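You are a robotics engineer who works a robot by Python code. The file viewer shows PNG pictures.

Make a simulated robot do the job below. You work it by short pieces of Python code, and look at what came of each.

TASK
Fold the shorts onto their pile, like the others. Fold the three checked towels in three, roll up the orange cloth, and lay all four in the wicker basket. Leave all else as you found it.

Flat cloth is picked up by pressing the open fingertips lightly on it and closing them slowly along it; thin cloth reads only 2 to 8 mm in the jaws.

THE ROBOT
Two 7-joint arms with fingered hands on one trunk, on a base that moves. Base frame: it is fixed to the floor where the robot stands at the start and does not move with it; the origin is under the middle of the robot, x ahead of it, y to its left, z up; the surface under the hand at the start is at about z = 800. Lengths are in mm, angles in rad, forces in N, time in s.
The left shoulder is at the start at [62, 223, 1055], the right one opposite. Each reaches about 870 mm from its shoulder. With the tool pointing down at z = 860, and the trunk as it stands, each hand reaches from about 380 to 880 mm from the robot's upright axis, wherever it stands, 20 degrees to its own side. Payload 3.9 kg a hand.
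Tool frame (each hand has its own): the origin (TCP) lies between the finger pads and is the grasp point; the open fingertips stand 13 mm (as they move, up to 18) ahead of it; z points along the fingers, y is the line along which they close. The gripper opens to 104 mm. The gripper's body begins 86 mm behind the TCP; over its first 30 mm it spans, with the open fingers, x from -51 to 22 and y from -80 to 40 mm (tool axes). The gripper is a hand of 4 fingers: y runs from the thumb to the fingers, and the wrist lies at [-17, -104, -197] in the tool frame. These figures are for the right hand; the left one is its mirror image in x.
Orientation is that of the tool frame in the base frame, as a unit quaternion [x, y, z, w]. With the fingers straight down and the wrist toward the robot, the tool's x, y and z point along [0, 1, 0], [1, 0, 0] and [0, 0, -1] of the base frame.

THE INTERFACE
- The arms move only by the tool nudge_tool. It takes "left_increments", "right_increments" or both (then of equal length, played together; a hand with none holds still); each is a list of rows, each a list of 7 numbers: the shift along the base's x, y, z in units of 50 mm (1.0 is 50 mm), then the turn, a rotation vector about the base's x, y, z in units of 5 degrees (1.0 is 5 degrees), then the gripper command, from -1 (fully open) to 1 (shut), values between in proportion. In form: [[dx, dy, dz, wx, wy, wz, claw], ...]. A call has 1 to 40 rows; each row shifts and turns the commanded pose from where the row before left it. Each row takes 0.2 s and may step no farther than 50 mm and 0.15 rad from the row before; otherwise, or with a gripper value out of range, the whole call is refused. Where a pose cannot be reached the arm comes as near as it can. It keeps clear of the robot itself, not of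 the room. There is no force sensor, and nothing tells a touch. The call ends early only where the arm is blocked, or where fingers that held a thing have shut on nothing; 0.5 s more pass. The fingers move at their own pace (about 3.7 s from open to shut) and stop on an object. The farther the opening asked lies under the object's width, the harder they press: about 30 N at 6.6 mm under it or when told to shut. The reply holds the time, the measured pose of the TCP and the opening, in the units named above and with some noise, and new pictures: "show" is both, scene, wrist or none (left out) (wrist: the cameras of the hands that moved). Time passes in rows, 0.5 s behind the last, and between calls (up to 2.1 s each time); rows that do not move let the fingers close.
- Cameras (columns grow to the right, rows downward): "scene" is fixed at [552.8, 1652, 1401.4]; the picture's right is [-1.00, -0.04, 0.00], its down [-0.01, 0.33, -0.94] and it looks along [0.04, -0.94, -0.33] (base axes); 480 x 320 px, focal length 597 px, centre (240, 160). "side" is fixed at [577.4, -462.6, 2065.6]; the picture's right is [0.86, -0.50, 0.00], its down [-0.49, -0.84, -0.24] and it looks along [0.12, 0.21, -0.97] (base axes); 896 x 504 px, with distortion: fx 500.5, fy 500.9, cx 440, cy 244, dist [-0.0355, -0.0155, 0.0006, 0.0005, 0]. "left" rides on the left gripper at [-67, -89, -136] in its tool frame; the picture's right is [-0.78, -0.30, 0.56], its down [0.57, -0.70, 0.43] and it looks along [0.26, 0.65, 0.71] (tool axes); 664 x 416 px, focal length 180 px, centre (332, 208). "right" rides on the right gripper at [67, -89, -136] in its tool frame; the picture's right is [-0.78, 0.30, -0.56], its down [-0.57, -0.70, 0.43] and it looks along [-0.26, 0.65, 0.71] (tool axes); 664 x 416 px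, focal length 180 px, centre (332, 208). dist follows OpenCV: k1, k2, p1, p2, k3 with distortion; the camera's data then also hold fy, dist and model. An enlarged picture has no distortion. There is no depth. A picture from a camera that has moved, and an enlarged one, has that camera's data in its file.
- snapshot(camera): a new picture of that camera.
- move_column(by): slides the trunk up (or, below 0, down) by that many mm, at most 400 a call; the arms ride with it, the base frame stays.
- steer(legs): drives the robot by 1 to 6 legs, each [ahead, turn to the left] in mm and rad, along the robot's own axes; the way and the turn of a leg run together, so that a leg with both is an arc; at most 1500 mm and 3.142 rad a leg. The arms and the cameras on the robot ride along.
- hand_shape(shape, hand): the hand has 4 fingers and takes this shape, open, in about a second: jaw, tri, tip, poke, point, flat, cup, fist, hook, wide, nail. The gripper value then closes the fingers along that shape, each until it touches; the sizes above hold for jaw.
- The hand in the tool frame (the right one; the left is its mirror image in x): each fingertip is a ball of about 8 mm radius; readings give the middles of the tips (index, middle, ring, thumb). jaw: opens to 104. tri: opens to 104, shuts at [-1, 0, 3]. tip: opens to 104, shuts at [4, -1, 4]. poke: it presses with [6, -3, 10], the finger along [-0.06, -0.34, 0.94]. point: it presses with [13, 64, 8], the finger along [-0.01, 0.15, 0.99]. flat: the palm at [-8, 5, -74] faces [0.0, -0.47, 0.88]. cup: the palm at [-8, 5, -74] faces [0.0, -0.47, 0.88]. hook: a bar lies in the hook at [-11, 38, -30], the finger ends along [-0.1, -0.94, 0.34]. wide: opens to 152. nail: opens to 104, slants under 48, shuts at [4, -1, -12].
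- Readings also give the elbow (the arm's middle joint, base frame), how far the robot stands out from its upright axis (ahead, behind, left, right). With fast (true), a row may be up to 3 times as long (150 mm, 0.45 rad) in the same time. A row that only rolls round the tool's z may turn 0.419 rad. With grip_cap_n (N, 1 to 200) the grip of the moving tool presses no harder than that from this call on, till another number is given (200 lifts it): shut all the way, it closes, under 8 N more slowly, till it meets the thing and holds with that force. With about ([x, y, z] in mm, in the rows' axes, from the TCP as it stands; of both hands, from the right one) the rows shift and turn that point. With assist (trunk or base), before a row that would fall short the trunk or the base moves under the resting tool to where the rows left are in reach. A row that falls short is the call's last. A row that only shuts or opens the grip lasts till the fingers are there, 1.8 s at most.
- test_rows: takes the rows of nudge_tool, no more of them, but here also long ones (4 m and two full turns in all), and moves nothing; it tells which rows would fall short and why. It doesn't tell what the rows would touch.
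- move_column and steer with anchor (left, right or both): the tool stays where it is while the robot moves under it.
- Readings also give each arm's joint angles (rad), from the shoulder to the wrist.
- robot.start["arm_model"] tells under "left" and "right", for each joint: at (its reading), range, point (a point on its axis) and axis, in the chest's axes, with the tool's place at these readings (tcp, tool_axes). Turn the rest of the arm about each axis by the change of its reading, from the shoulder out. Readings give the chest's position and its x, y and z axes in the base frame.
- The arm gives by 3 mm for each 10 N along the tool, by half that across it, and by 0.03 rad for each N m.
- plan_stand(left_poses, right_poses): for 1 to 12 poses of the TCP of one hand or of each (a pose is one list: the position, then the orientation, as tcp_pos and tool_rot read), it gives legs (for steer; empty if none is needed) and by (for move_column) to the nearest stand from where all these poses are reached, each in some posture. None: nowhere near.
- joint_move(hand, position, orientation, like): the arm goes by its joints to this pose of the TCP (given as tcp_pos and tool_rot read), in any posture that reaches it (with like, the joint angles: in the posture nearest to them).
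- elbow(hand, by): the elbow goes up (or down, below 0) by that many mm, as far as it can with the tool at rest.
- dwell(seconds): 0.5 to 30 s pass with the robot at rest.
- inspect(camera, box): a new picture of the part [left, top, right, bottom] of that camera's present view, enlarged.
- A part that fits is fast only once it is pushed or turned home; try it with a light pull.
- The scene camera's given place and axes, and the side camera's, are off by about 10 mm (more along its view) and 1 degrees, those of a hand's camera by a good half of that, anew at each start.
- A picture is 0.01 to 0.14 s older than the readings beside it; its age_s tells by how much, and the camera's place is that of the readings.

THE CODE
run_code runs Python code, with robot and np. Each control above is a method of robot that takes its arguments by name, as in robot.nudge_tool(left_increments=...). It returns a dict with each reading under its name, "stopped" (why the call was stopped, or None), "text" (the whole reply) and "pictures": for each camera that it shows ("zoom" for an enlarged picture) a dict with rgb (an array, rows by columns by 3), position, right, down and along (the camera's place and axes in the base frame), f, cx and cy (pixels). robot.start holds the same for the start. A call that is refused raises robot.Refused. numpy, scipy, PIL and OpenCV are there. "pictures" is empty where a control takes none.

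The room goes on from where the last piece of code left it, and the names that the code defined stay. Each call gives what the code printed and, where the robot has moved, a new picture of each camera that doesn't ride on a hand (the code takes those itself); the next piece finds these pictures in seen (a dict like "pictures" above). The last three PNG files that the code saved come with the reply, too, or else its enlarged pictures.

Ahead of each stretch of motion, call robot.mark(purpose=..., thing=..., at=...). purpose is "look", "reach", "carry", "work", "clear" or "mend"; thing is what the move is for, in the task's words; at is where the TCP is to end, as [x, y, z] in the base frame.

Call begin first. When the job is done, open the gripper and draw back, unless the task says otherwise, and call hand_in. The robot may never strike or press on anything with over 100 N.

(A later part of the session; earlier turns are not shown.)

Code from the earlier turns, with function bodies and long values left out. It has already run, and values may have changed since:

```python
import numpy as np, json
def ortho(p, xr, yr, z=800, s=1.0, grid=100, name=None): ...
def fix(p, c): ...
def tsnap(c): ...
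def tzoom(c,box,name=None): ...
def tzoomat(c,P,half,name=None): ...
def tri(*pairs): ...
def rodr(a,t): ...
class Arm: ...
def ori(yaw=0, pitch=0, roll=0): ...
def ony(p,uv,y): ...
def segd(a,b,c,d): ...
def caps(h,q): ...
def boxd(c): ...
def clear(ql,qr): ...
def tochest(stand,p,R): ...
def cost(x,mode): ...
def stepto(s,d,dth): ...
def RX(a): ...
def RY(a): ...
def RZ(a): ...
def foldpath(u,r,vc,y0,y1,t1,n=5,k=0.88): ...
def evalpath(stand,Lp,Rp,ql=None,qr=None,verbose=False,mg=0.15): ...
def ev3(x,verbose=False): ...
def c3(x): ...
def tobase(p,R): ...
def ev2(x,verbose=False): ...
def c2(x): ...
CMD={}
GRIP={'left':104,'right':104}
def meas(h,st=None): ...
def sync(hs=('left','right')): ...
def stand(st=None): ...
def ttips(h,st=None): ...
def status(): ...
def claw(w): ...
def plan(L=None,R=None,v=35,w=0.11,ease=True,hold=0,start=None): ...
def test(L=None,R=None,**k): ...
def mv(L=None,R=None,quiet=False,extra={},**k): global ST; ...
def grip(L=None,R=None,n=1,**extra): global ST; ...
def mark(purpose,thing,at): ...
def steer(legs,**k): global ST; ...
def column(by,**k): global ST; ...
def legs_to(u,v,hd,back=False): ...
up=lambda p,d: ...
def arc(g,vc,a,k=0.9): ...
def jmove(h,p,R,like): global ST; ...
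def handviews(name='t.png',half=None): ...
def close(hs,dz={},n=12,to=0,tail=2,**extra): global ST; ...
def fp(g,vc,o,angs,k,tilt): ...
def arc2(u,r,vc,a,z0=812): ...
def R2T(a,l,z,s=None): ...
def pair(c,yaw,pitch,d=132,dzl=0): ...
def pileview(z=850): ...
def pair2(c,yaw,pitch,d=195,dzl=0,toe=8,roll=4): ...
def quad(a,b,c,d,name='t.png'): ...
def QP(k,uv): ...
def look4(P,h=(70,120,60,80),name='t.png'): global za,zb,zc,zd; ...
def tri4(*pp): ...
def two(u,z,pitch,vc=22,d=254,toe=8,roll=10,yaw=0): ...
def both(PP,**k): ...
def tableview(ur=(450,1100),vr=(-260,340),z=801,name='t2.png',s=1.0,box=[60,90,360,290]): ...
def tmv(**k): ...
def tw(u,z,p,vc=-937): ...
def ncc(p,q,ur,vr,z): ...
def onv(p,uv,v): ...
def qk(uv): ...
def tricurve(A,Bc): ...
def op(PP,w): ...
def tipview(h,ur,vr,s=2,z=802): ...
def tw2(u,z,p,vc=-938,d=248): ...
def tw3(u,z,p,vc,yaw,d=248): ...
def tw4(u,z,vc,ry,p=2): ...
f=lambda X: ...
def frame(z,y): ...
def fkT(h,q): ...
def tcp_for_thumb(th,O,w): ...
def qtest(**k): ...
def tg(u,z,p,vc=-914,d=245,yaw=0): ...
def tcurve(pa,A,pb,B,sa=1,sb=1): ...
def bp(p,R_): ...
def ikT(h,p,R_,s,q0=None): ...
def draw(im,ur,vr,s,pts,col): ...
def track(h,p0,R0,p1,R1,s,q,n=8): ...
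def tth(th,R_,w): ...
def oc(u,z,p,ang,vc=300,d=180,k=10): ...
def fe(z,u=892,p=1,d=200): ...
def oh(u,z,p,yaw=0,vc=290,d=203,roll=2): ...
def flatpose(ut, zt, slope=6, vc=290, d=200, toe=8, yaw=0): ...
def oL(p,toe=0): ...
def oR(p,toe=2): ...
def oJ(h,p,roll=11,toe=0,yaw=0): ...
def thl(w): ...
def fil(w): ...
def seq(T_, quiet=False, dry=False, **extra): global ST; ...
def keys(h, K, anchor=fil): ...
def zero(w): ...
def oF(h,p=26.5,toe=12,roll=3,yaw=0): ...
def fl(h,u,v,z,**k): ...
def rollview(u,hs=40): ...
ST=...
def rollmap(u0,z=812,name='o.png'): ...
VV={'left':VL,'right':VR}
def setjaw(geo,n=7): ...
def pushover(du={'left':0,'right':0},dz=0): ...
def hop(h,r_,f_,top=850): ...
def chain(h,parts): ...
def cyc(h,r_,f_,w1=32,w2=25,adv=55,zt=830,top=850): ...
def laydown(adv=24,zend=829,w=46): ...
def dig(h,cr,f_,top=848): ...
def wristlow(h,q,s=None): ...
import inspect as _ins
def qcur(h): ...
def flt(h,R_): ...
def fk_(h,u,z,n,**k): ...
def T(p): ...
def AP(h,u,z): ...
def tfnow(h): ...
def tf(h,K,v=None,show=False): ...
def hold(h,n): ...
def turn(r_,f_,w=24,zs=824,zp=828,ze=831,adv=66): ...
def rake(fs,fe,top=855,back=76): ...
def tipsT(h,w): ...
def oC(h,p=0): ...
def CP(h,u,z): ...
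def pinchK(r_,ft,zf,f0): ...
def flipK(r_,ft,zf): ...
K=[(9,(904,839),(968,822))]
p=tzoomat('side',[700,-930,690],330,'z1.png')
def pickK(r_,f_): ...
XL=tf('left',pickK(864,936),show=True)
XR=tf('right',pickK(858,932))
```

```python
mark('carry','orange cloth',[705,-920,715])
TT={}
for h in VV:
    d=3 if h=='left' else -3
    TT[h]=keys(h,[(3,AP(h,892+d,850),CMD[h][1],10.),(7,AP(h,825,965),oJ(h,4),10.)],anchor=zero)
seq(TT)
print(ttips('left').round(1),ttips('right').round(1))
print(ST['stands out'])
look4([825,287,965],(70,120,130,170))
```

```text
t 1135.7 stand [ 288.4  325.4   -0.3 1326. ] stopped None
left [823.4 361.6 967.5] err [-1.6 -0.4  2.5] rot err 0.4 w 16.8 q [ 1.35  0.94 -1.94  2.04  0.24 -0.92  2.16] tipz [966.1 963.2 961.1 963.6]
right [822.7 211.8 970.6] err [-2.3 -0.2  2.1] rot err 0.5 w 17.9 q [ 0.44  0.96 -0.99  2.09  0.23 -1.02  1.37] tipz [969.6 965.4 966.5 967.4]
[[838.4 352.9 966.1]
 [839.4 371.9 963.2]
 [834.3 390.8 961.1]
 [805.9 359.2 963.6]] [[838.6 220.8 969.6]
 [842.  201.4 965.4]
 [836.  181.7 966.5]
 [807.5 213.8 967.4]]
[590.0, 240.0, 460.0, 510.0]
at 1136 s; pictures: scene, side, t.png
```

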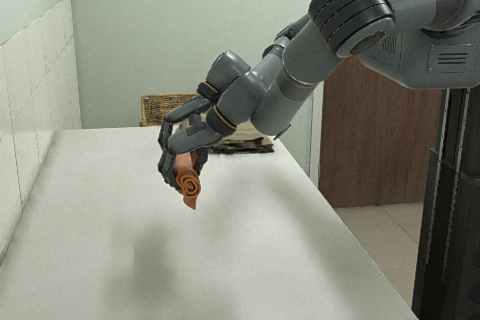

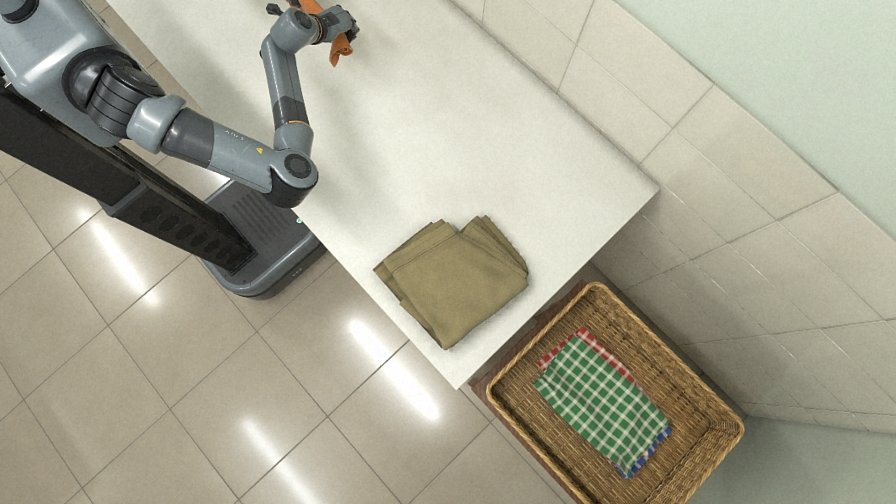

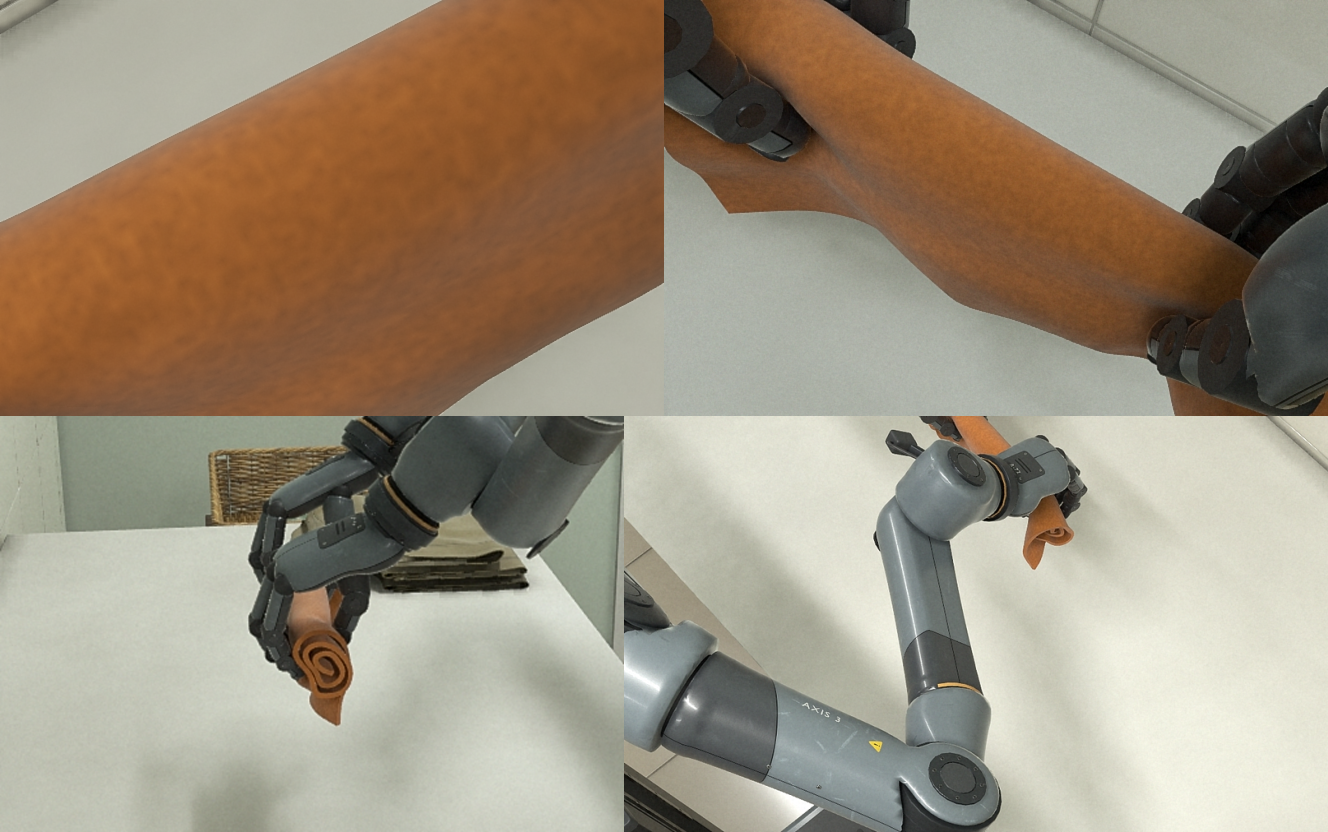

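```python
r=steer([[-188,-np.radians(89.7)]])
print(ST['left_width'],ST['right_width'],ST['stands out'])
L_=legs_to(170,-870,0); print(L_)
```

```text
t 1137.9 stand [ 103.6  328.4   -1.5 1325.9] stopped None
left [640.  352.4 967.5] err [0. 0. 0.] rot err 0.0 w 16.8 q [ 1.35  0.94 -1.94  2.04  0.24 -0.92  2.16] tipz [966.  963.2 961.1 964.5]
right [636.1 203.4 971.3] err [0. 0. 0.] rot err 0.0 w 17.6 q [ 0.44  0.96 -0.99  2.09  0.23 -1.02  1.37] tipz [970.3 966.1 967.2 968.1]
16.8 17.6 [590.0, 240.0, 460.0, 510.0]
[(0, np.float64(-85.28045956651012)), (np.float64(1200.2765436104858), 0), (0, np.float64(86.82975111084204))]
at 1138 s; pictures: scene, side
```

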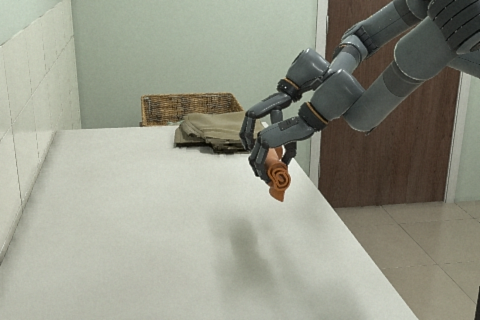

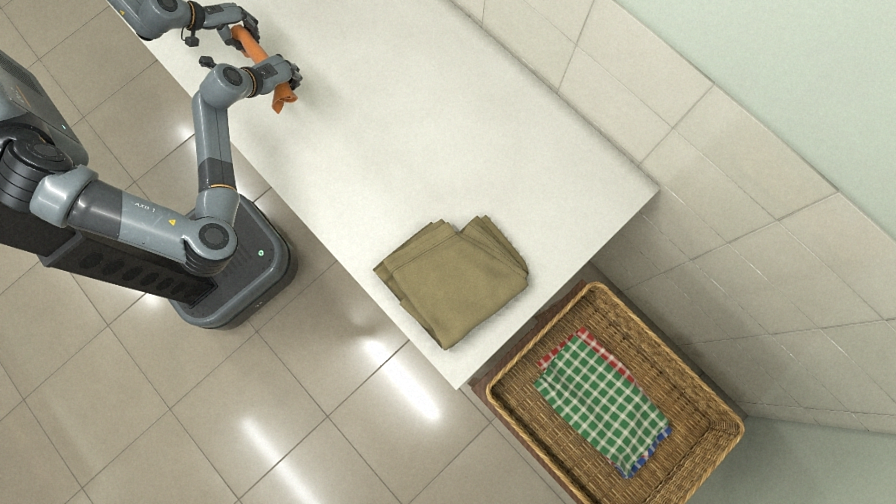

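```python
r=steer(L_)
print(ST['left_width'],ST['right_width'],ST['stands out'])
print(r['text'][:300] if r is not None and 'text' in r else '')
pL=tsnap('left'); pR=tsnap('right')
c=(CMD['left'][0]+CMD['right'][0])/2; print(c)
look4([c[0],c[1],900],(200,200,200,250))
```

```text
t 1151.9 stand [ 185.1 -886.     1.5 1326. ] stopped None
left [ 718.8 -833.9  966.4] err [0. 0. 0.] rot err 0.0 w 16.2 q [ 1.35  0.94 -1.93  2.04  0.25 -0.92  2.15] tipz [965.6 962.1 959.9 963.1]
right [ 722.5 -982.5  969.7] err [0. 0. 0.] rot err 0.0 w 16.2 q [ 0.44  0.96 -0.99  2.09  0.23 -1.02  1.37] tipz [970.1 964.8 963.9 967.1]
16.2 16.2 [600.0, 240.0, 460.0, 510.0]

[ 720.642 -908.172  968.05 ]
at 1152 s; pictures: scene, side, t.png
```

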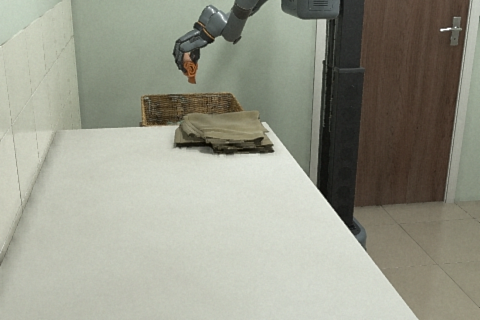

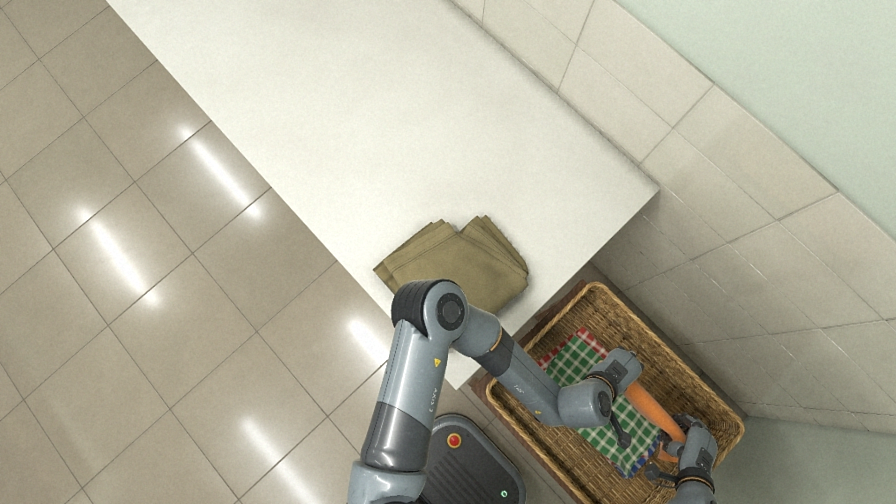

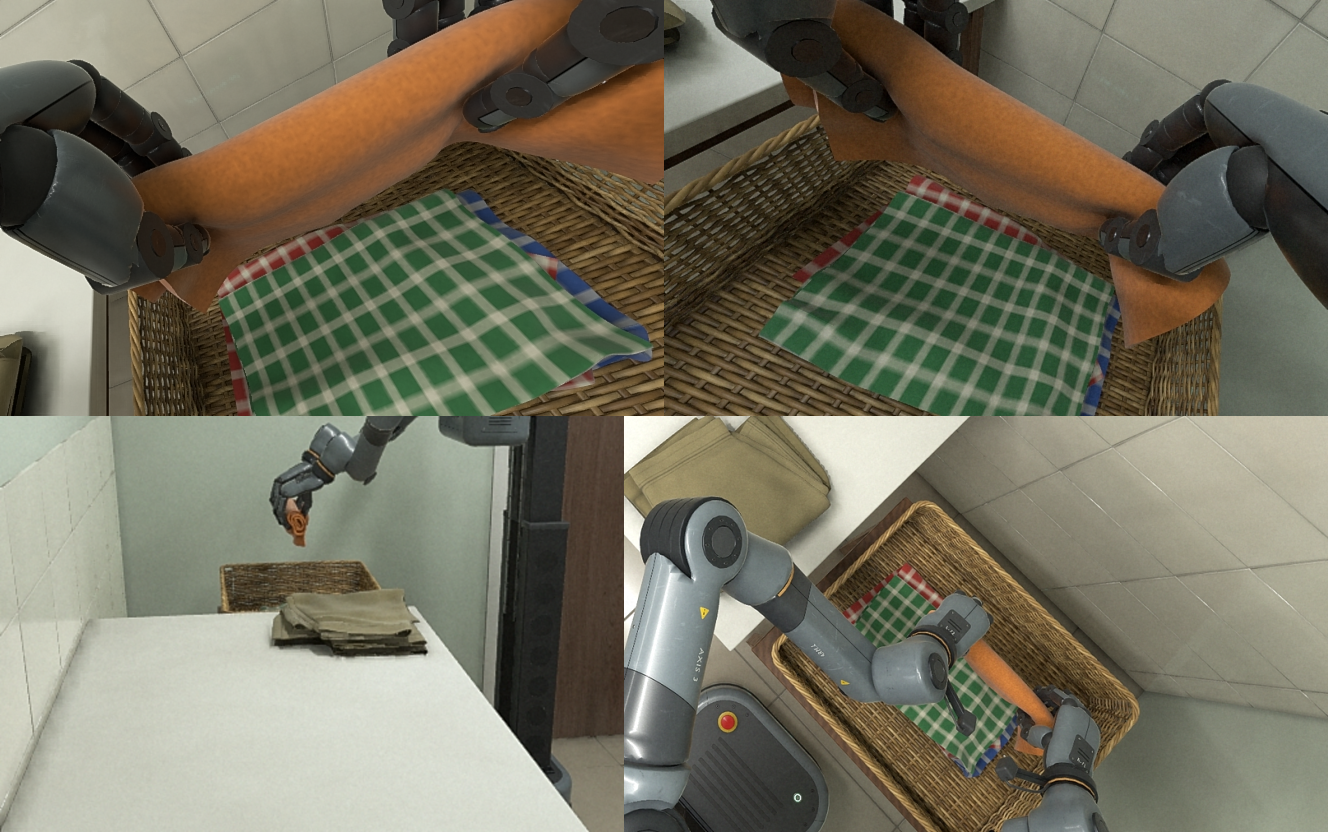

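```python
VV0=dict(VV); VV['left']=-836.; VV['right']=-986.
TT={h:keys(h,[(9,AP(h,748,795),oJ(h,2),10.),(3,AP(h,745,760),oJ(h,2),10.),(6,AP(h,700,712),oJ(h,4),10.)],anchor=zero) for h in VV}
seq(TT,dry=True)
for h in VV:
    q=qcur(h); 
    for p_,R_,w in TT[h][::3]+[TT[h][-1]]:
        q,e=ikT(h,p_,R_,stand(),q)
    print(h,q.round(2),round(float(wristlow(h,q))),e)
```

```text
every row is in reach
left fingertips at the last pose, as now bent (base frame): [[882.0, -666.0, 711.0], [880.0, -647.0, 709.0], [871.0, -630.0, 707.0], [852.0, -663.0, 709.0]]
right fingertips at the last pose, as now bent (base frame): [[914.0, -796.0, 715.0], [918.0, -814.0, 711.0], [917.0, -83
left [ 0.81  0.48 -1.92  1.16 -0.27 -0.62  2.41] 816 0.008584261127004486
right [ 0.22  0.51 -1.04  1.25 -0.37 -0.5   1.6 ] 816 0.021325291433549033
at 1152 s; pictures: scene, side
```

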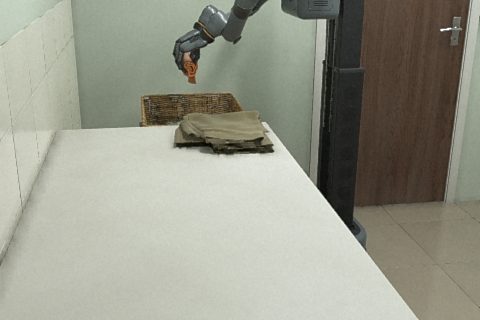

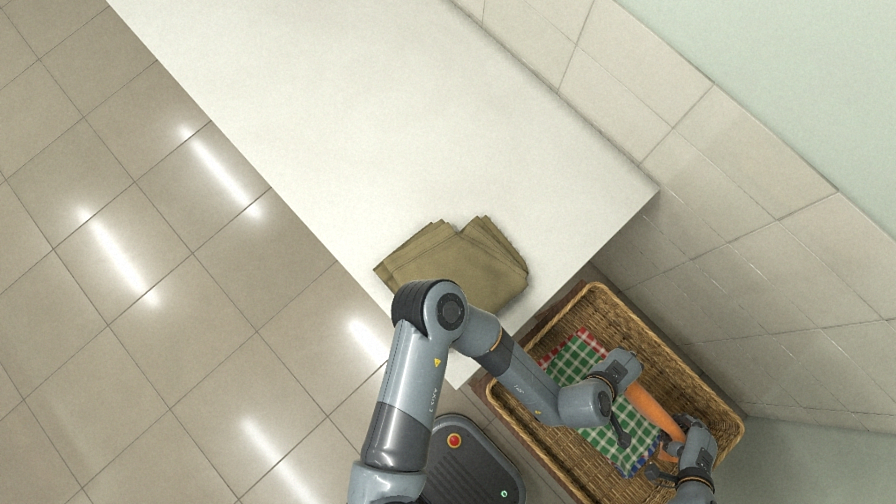

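```python
TT={h:keys(h,[(9,AP(h,748,790),oJ(h,2),10.)],anchor=zero) for h in VV}
seq(TT)
print(ST['left_elbow'],T(ST['left_elbow']))
pL=tsnap('left'); pR=tsnap('right')
import cv2
from PIL import Image
def ncc(a,b):
    a=a-a.mean(); b=b-b.mean(); return (a*b).sum()/np.sqrt((a*a).sum()*(b*b).sum())
for (ur,vr) in (((650,720),(-900,-850)),((650,720),(-970,-920))):
    res=[]
    for z in range(680,726,3):
        A_=np.array(ortho(pL,ur,vr,z,2,0)).astype(float); B2=np.array(ortho(pR,ur,vr,z,2,0)).astype(float)
        res.append((z,round(ncc(A_[...,0],B2[...,0]),2)))
    print(res)
look4([745,-910,740],(200,200,100,160))
```

```text
t 1154.5 stand [ 185.4 -886.2    1.5 1325.9] stopped None
left [ 747.7 -837.   789.8] err [-0.3 -1.  -0.2] rot err 0.3 w 16.2 q [ 1.02  0.6  -1.93  1.38  0.01 -0.63  2.24] tipz [788.5 784.9 783.  787. ]
right [ 748.1 -986.4  793.5] err [ 0.1 -0.4  0. ] rot err 0.2 w 16.2 q [ 0.38  0.65 -1.08  1.48 -0.   -0.68  1.42] tipz [793.3 788.  787.5 790.9]
[611.0, -430.9, 1201.9] [ 501.029 -554.946 1201.9  ]
[(680, np.float64(-0.13)), (683, np.float64(-0.16)), (686, np.float64(-0.18)), (689, np.float64(-0.19)), (692, np.float64(-0.2)), (695, np.float64(-0.2)), (698, np.float64(-0.21)), (701, np.float64(-0.21)), (704, np.float64(-0.2)), (707, np.float64(-0.2)), (710, np.float64(-0.19)), (713, np.float64(-0.18)), (716, np.float64(-0.16)), (719, np.float64(-0.12)), (722, np.float64(-0.05)), (725, np.float64(0.03))]
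[(680, np.float64(-0.31)), (683, np.float64(-0.37)), (686, np.float64(-0.4)), (689, np.float64(-0.42)), (692, np.float64(-0.43)), (695, np.float64(-0.43)), (698, np.float64(-0.41)), (701, np.float64(-0.4)), (704, np.float64(-0.39)), (707, np.float64(-0.38)), (710, np.float64(-0.36)), (713, np.float64(-0.34)), (716, np.float64(-0.32)), (719, np.float64(-0.26)), (722, np.float64(-0.18)), (725, np.float64(-0.07))]
at 1155 s; pictures: scene, side, t.png
```

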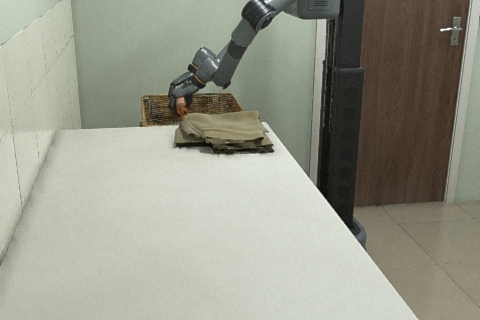

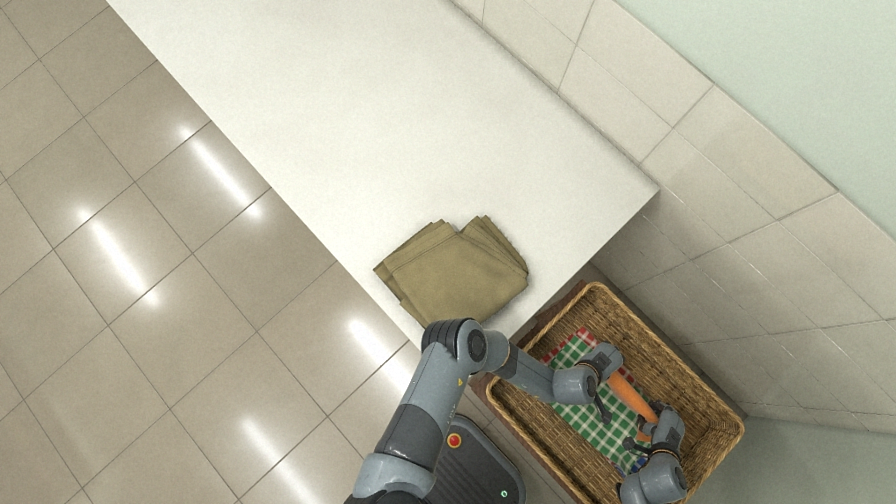

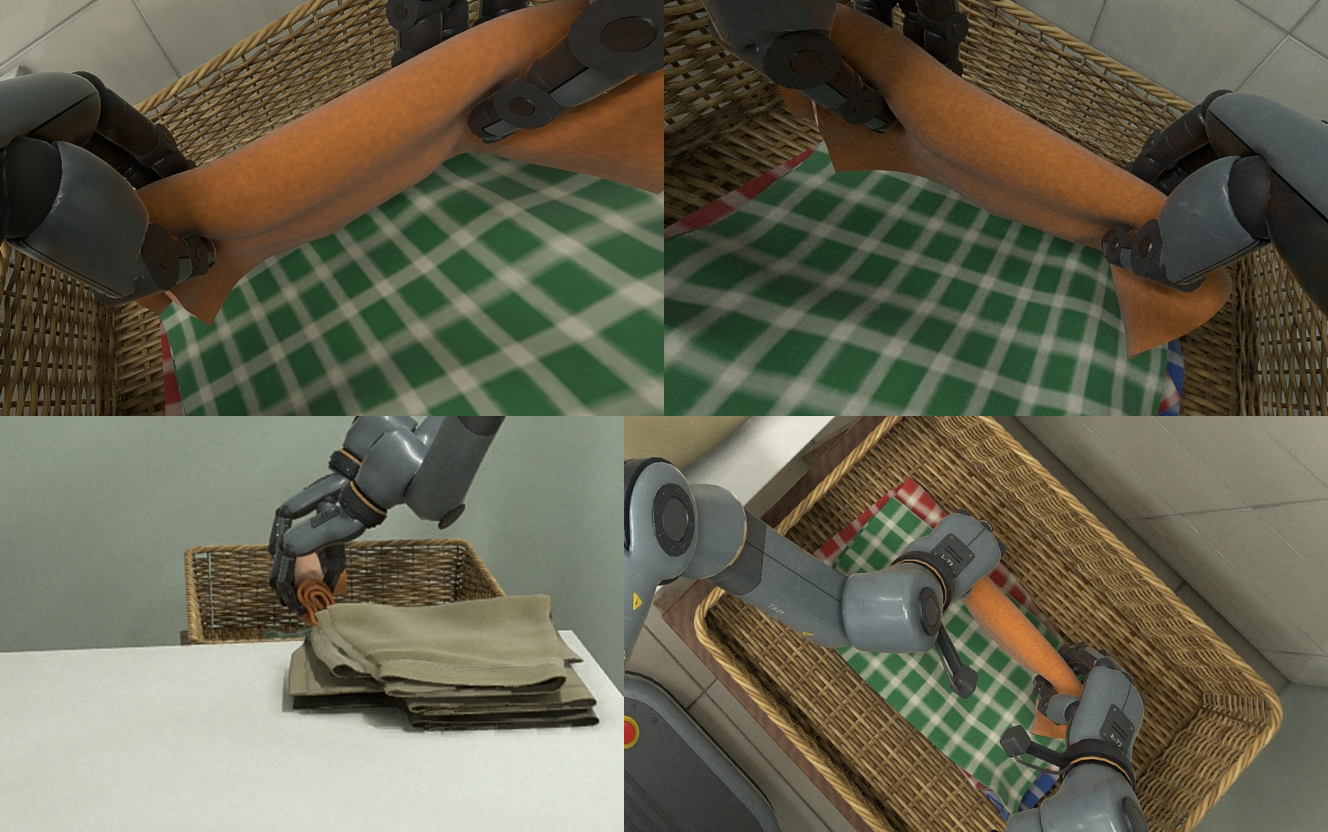

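```python
ref=np.array(ortho(p,(590,800),(-1090,-760),700,2,0))[...,0].astype(np.float32)
for nm,pp,ur,vr in (('L',pL,(625,715),(-980,-830)),('R',pR,(625,715),(-990,-840))):
    res=[]
    for z in range(676,730,4):
        A_=np.array(ortho(pp,ur,vr,z,2,0))[...,0].astype(np.float32)
        A_=A_/cv2.GaussianBlur(A_,(0,0),30); A_=cv2.GaussianBlur(A_,(0,0),2.5)
        Rr=ref/cv2.GaussianBlur(ref,(0,0),30)
        m=cv2.matchTemplate(Rr,A_,cv2.TM_CCOEFF_NORMED); j,i=np.unravel_index(m.argmax(),m.shape)
        res.append((z,round(float(m.max()),2),round(800-j/2-ur[1]),round(-760-i/2-vr[1])))
    print(nm,res)
a=ortho(pL,(600,800),(-1060,-780),700,2,50); b=ortho(pR,(600,800),(-1060,-780),700,2,50)
Image.fromarray(np.hstack([np.array(a),np.array(b)])).save('o.png')
```

```text
L [(676, 0.88, -21, -34), (680, 0.88, 7, -32), (684, 0.89, 4, -3), (688, 0.89, 5, -4), (692, 0.86, 5, -4), (696, 0.82, 3, 24), (700, 0.77, 3, 24), (704, 0.71, 1, 51), (708, 0.65, 1, 50), (712, 0.57, 2, 49), (716, 0.49, 2, 48), (720, 0.41, 2, 46), (724, 0.38, 0, 70), (728, 0.35, 0, 70)]
R [(676, 0.79, -2, -26), (680, 0.81, -2, -26), (684, 0.83, -4, 4), (688, 0.83, -4, 4), (692, 0.82, -4, 4), (696, 0.78, -3, 4), (700, 0.75, -5, 33), (704, 0.71, -4, 33), (708, 0.65, -6, 62), (712, 0.59, -6, 62), (716, 0.52, -6, 62), (720, 0.44, -6, 62), (724, 0.37, -5, 62), (728, 0.3, -4, 60)]
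at 1155 s; pictures: o.png
```

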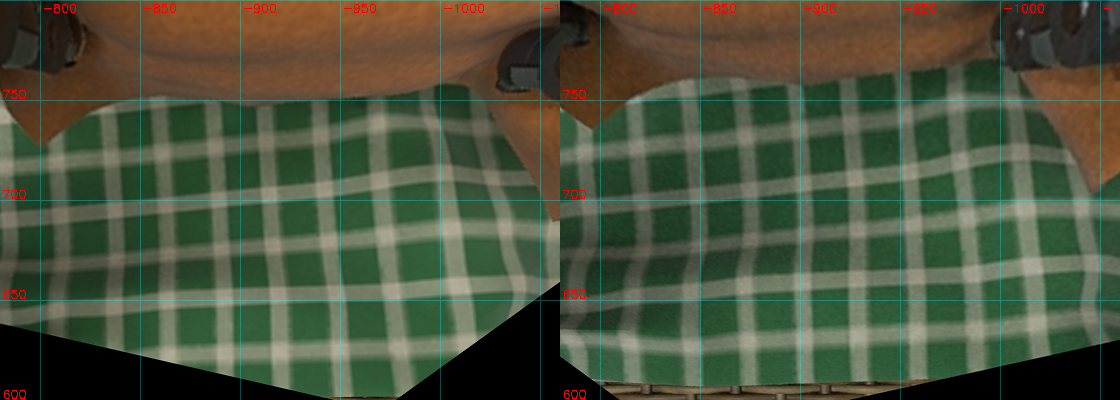

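```python
TT={h:keys(h,[(4,AP(h,748,737),oJ(h,2),10.),(6,AP(h,704,714),oJ(h,3),10.)],anchor=zero) for h in VV}
seq(TT)
print(ttips('left').round(1),ttips('right').round(1))
look4([704,-910,705],(200,200,100,130))
```

```text
t 1157.1 stand [ 184.3 -886.4    1.5 1326.3] stopped None
left [ 703.1 -837.   714.7] err [-0.9 -1.   0.7] rot err 0.3 w 16.2 q [ 0.82  0.49 -1.91  1.17 -0.25 -0.61  2.39] tipz [713.7 710.1 708.  711.6]
right [ 704.4 -986.6  718.5] err [ 0.4 -0.6  1. ] rot err 0.6 w 16.2 q [ 0.22  0.51 -1.03  1.25 -0.32 -0.51  1.56] tipz [718.7 713.3 712.6 715.6]
[[ 717.6 -845.5  713.7]
 [ 719.  -826.8  710.1]
 [ 713.9 -807.9  708. ]
 [ 688.  -835.5  711.6]] [[  720.9  -978.9   718.7]
 [  721.3  -997.3   713.3]
 [  716.2 -1016.6   712.6]
 [  690.6  -984.9   715.6]]
at 1157 s; pictures: scene, side, t.png
```

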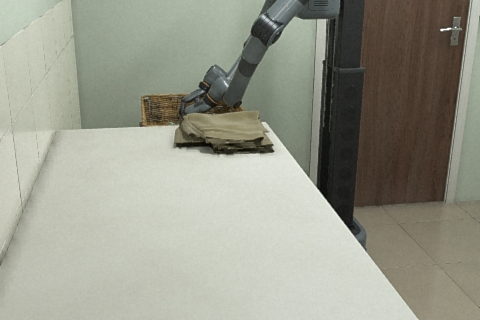

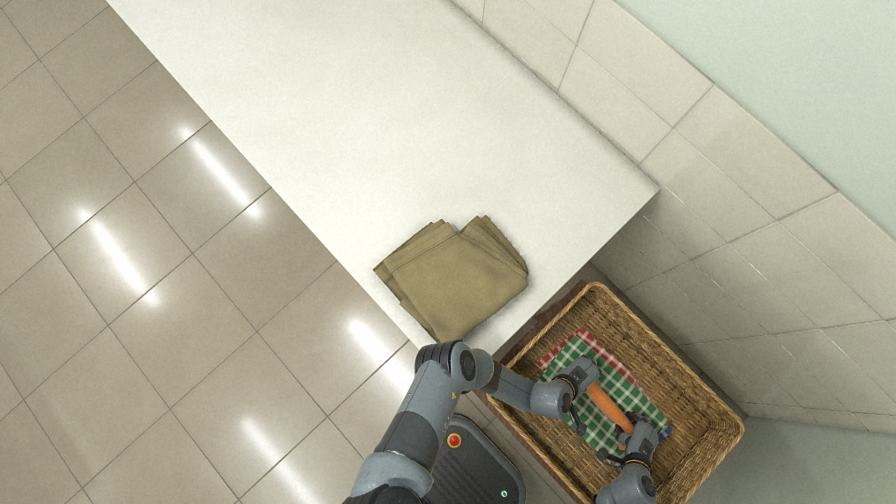

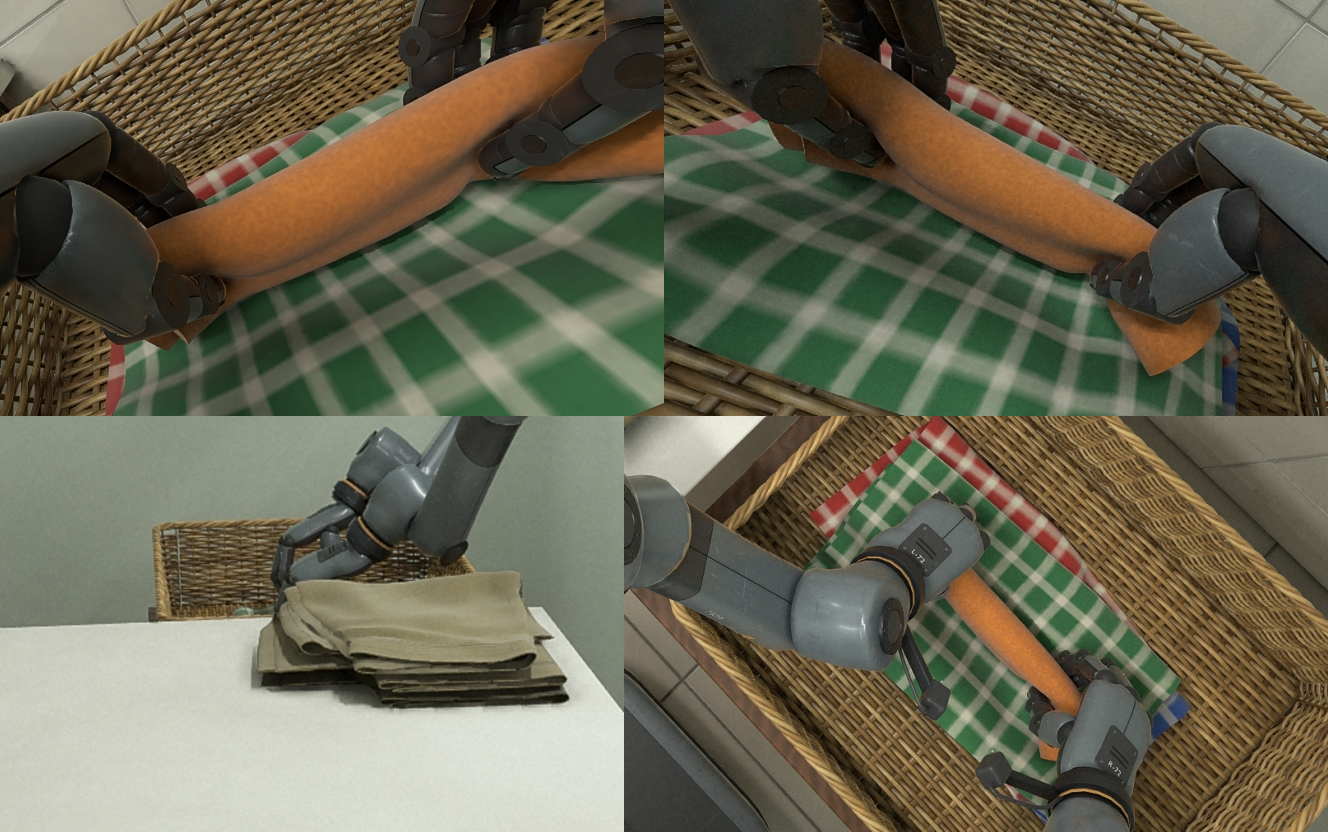

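```python
mark('clear','orange cloth',[716,-911,715])
for h in VV: GRIP[h]=14.
K=[(6,(686,712),(742,713)),(8,(664,713),(768,714))]
XL=tf('left',K,show=True); XR=tf('right',K)
seq({'left':XL,'right':XR})
print(ttips('left').round(1),ttips('right').round(1))
look4([710,-910,705],(200,200,100,130))
```

```text
[688. 711.] [724. 711.] p 3 w 18 
[688. 712.] [727. 712.] p 3 w 22 
[688. 712.] [731. 712.] p 3 w 26 
[687. 712.] [735. 713.] p 3 w 30 
[687. 712.] [738. 713.] p 3 w 34 
[686. 712.] [742. 713.] p 3 w 39 
[685. 712.] [745. 713.] p 3 w 43 
[683. 712.] [749. 713.] p 3 w 48 
[681. 712.] [752. 714.] p 2 w 53 
[679. 712.] [755. 714.] p 2 w 59 !
[675. 713.] [759. 714.] p 2 w 66 !
[672. 713.] [762. 714.] p 2 w 73 !
[668. 713.] [765. 714.] p 2 w 79 !
[664. 713.] [768. 714.] p 2 w 87 !
t 1160.4 stand [ 184.6 -886.4    1.5 1326.2] stopped None
left [ 716.2 -836.   716.4] err [ 0.  -0.3  0.1] rot err 0.1 w 87.9 q [ 0.84  0.48 -1.92  1.14 -0.16 -0.57  2.34] tipz [715.9 712.2 711.3 712.4]
right [ 716.2 -986.7  720.2] err [ 0.  -0.3  0.4] rot err 0.3 w 87.6 q [ 0.28  0.51 -1.06  1.24 -0.21 -0.53  1.51] tipz [719.9 715.5 714.  715. ]
[[ 767.6 -847.9  715.9]
 [ 766.9 -825.6  712.2]
 [ 767.  -802.2  711.3]
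 [ 664.4 -837.1  712.4]] [[  766.1  -975.8   719.9]
 [  766.3  -996.7   715.5]
 [  767.5 -1019.7   714. ]
 [  664.1  -985.9   715. ]]
at 1160 s; pictures: scene, side, t.png
```

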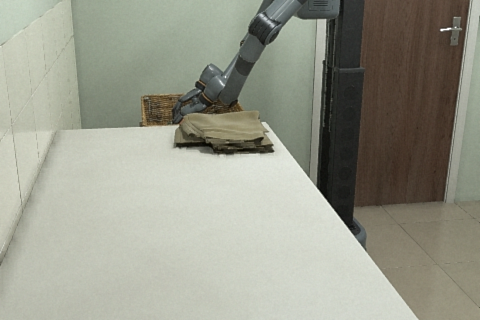

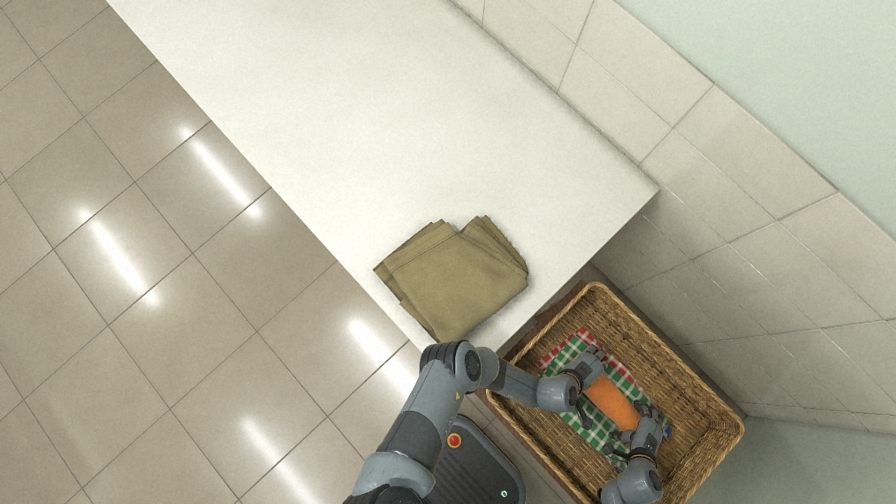

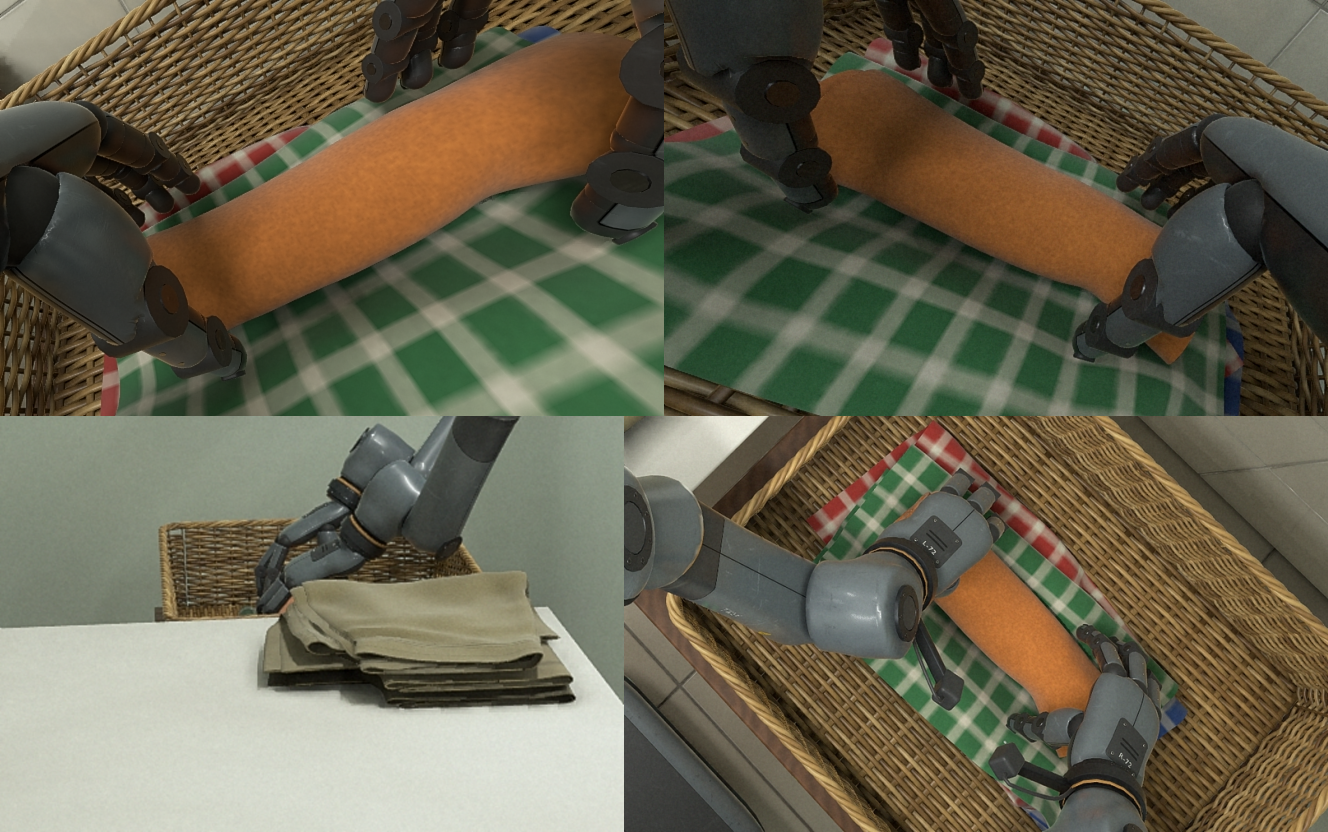

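```python
mark('clear','orange cloth',[590,-900,990])
TT={}
for h in VV:
    s_=1 if h=='left' else -1
    TT[h]=keys(h,[(3,AP(h,715,770),oJ(h,2),100.),(3,AP(h,700,860),oJ(h,1),104.),(6,np.array([600,-890+s_*170,1000.]),oJ(h,0,6),104.)],anchor=zero)
seq(TT,grip_cap_n=200)
p2=tzoomat('side',[710,-925,700],210,'z1.png')
look4([712,-915,705],(170,170,100,190))
```

```text
t 1164.4 stand [ 185.4 -886.5    1.5 1325.5] stopped None
left [ 599.1 -719.2 1000.6] err [-0.9  0.8  0.6] rot err 0.2 w 94.4 q [ 1.34  1.48 -2.1   2.51  0.1  -0.93  1.97] tipz [997.3 995.4 996.9 998.8]
right [  599.9 -1061.    999.5] err [-0.1 -1.  -0.5] rot err 0.2 w 97.2 q [-0.19  0.94 -0.53  2.51  0.16 -1.27  1.04] tipz [997.2 994.6 995.4 998. ]
at 1166 s; pictures: scene, side, z1.png, t.png
```

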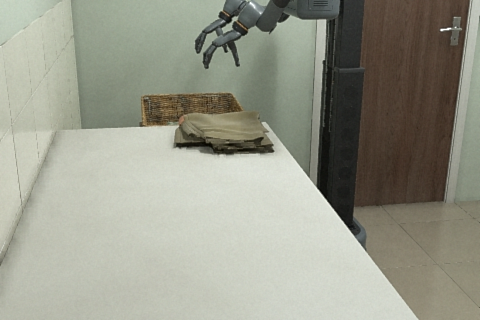

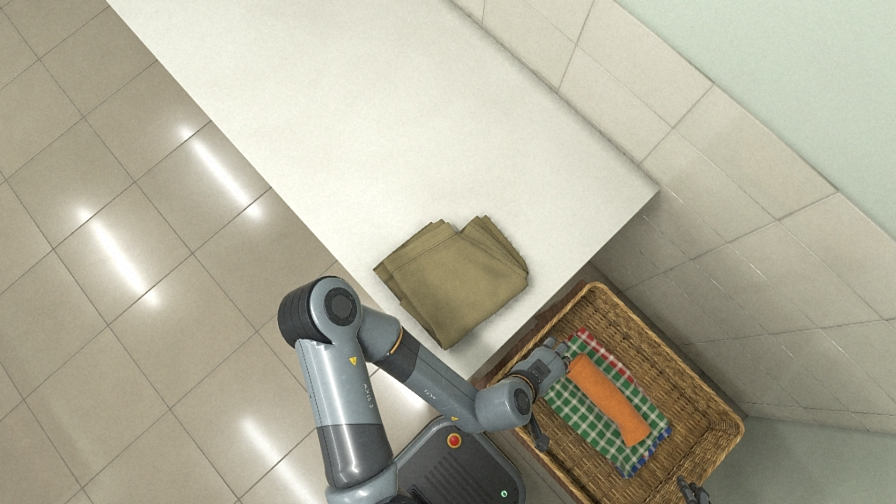

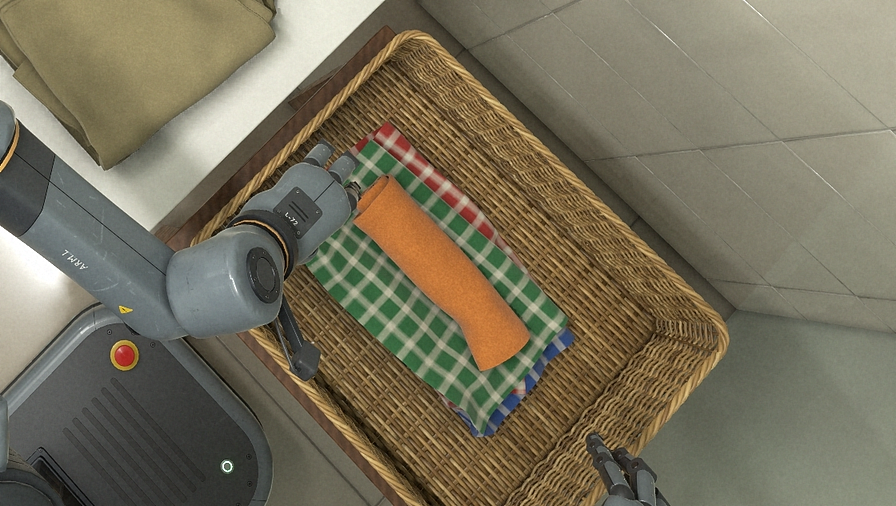

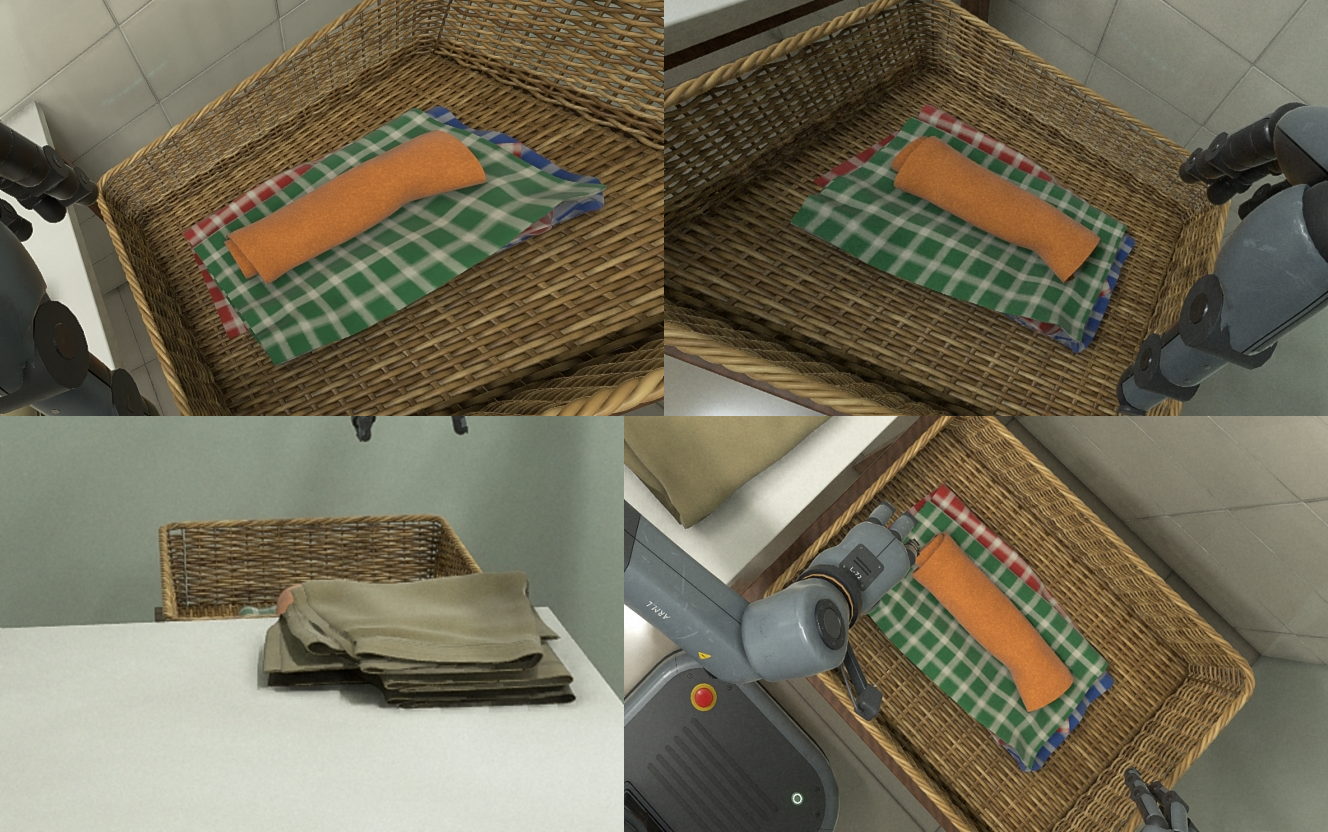

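```python
r=robot.dwell(seconds=2); ST.update(r); print(ST['left_width'],ST['right_width'])
p2=tzoomat('side',[710,-925,705],130,None)
a=np.array(ortho(p2,(590,830),(-1110,-730),712,2,50)); 
pl=tzoomat('left',[712,-900,705],110,None); b=np.array(ortho(pl,(590,830),(-1110,-730),712,2,50))
Image.fromarray(np.hstack([a,b])).save('o.png')
tzoomat('side',[650,-420,860],130,'z1.png')
tzoomat('left',[712,-790,705],40,'z2.png')
```

```text
94.9 97.2
at 1172 s; pictures: scene, side, o.png, z1.png, z2.png
```

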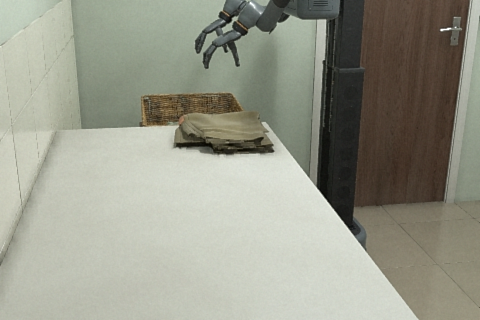

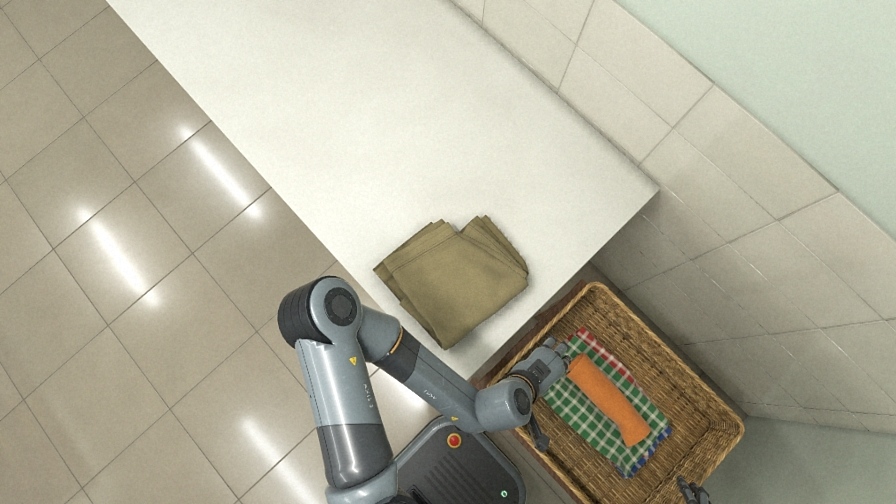

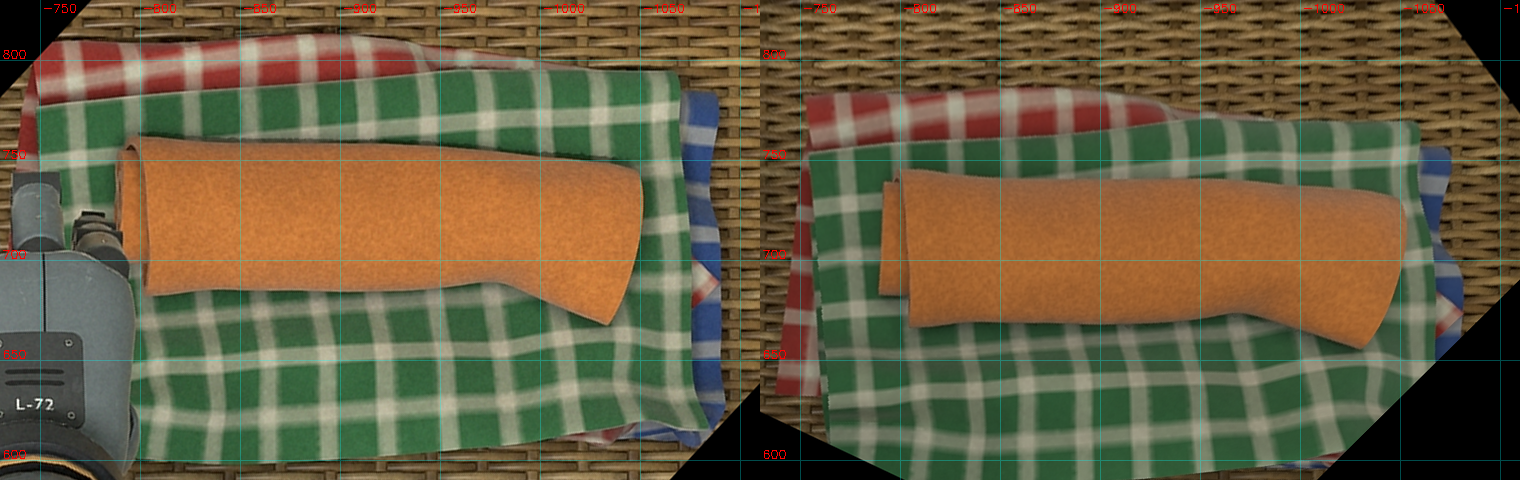

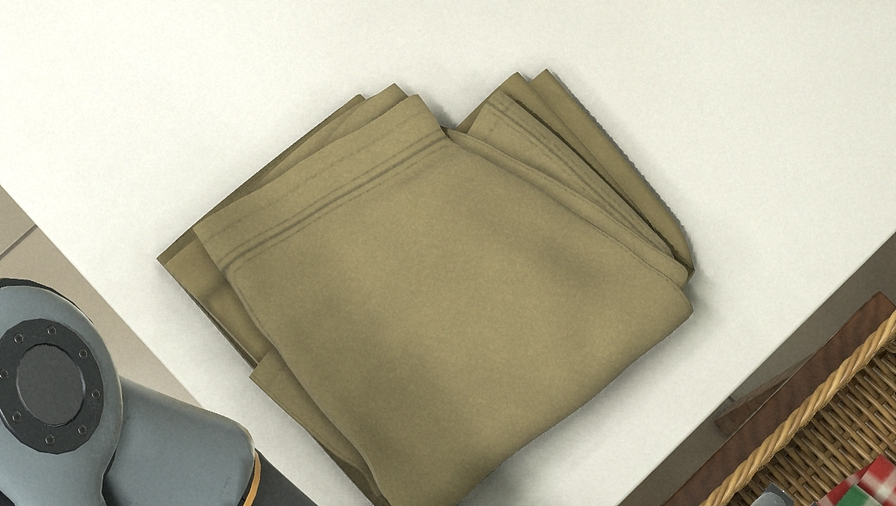

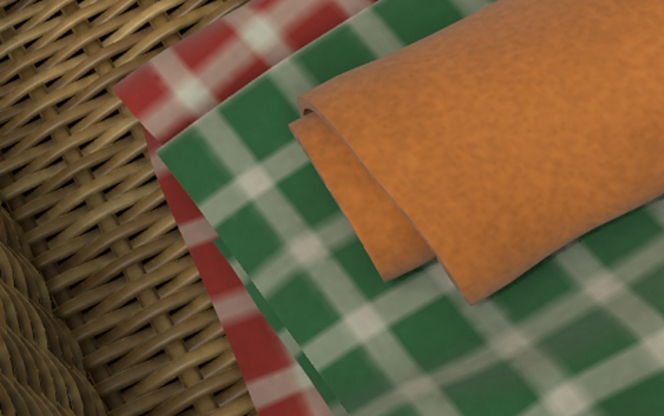

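Request:
hand_in()

```text
Handed in.
```

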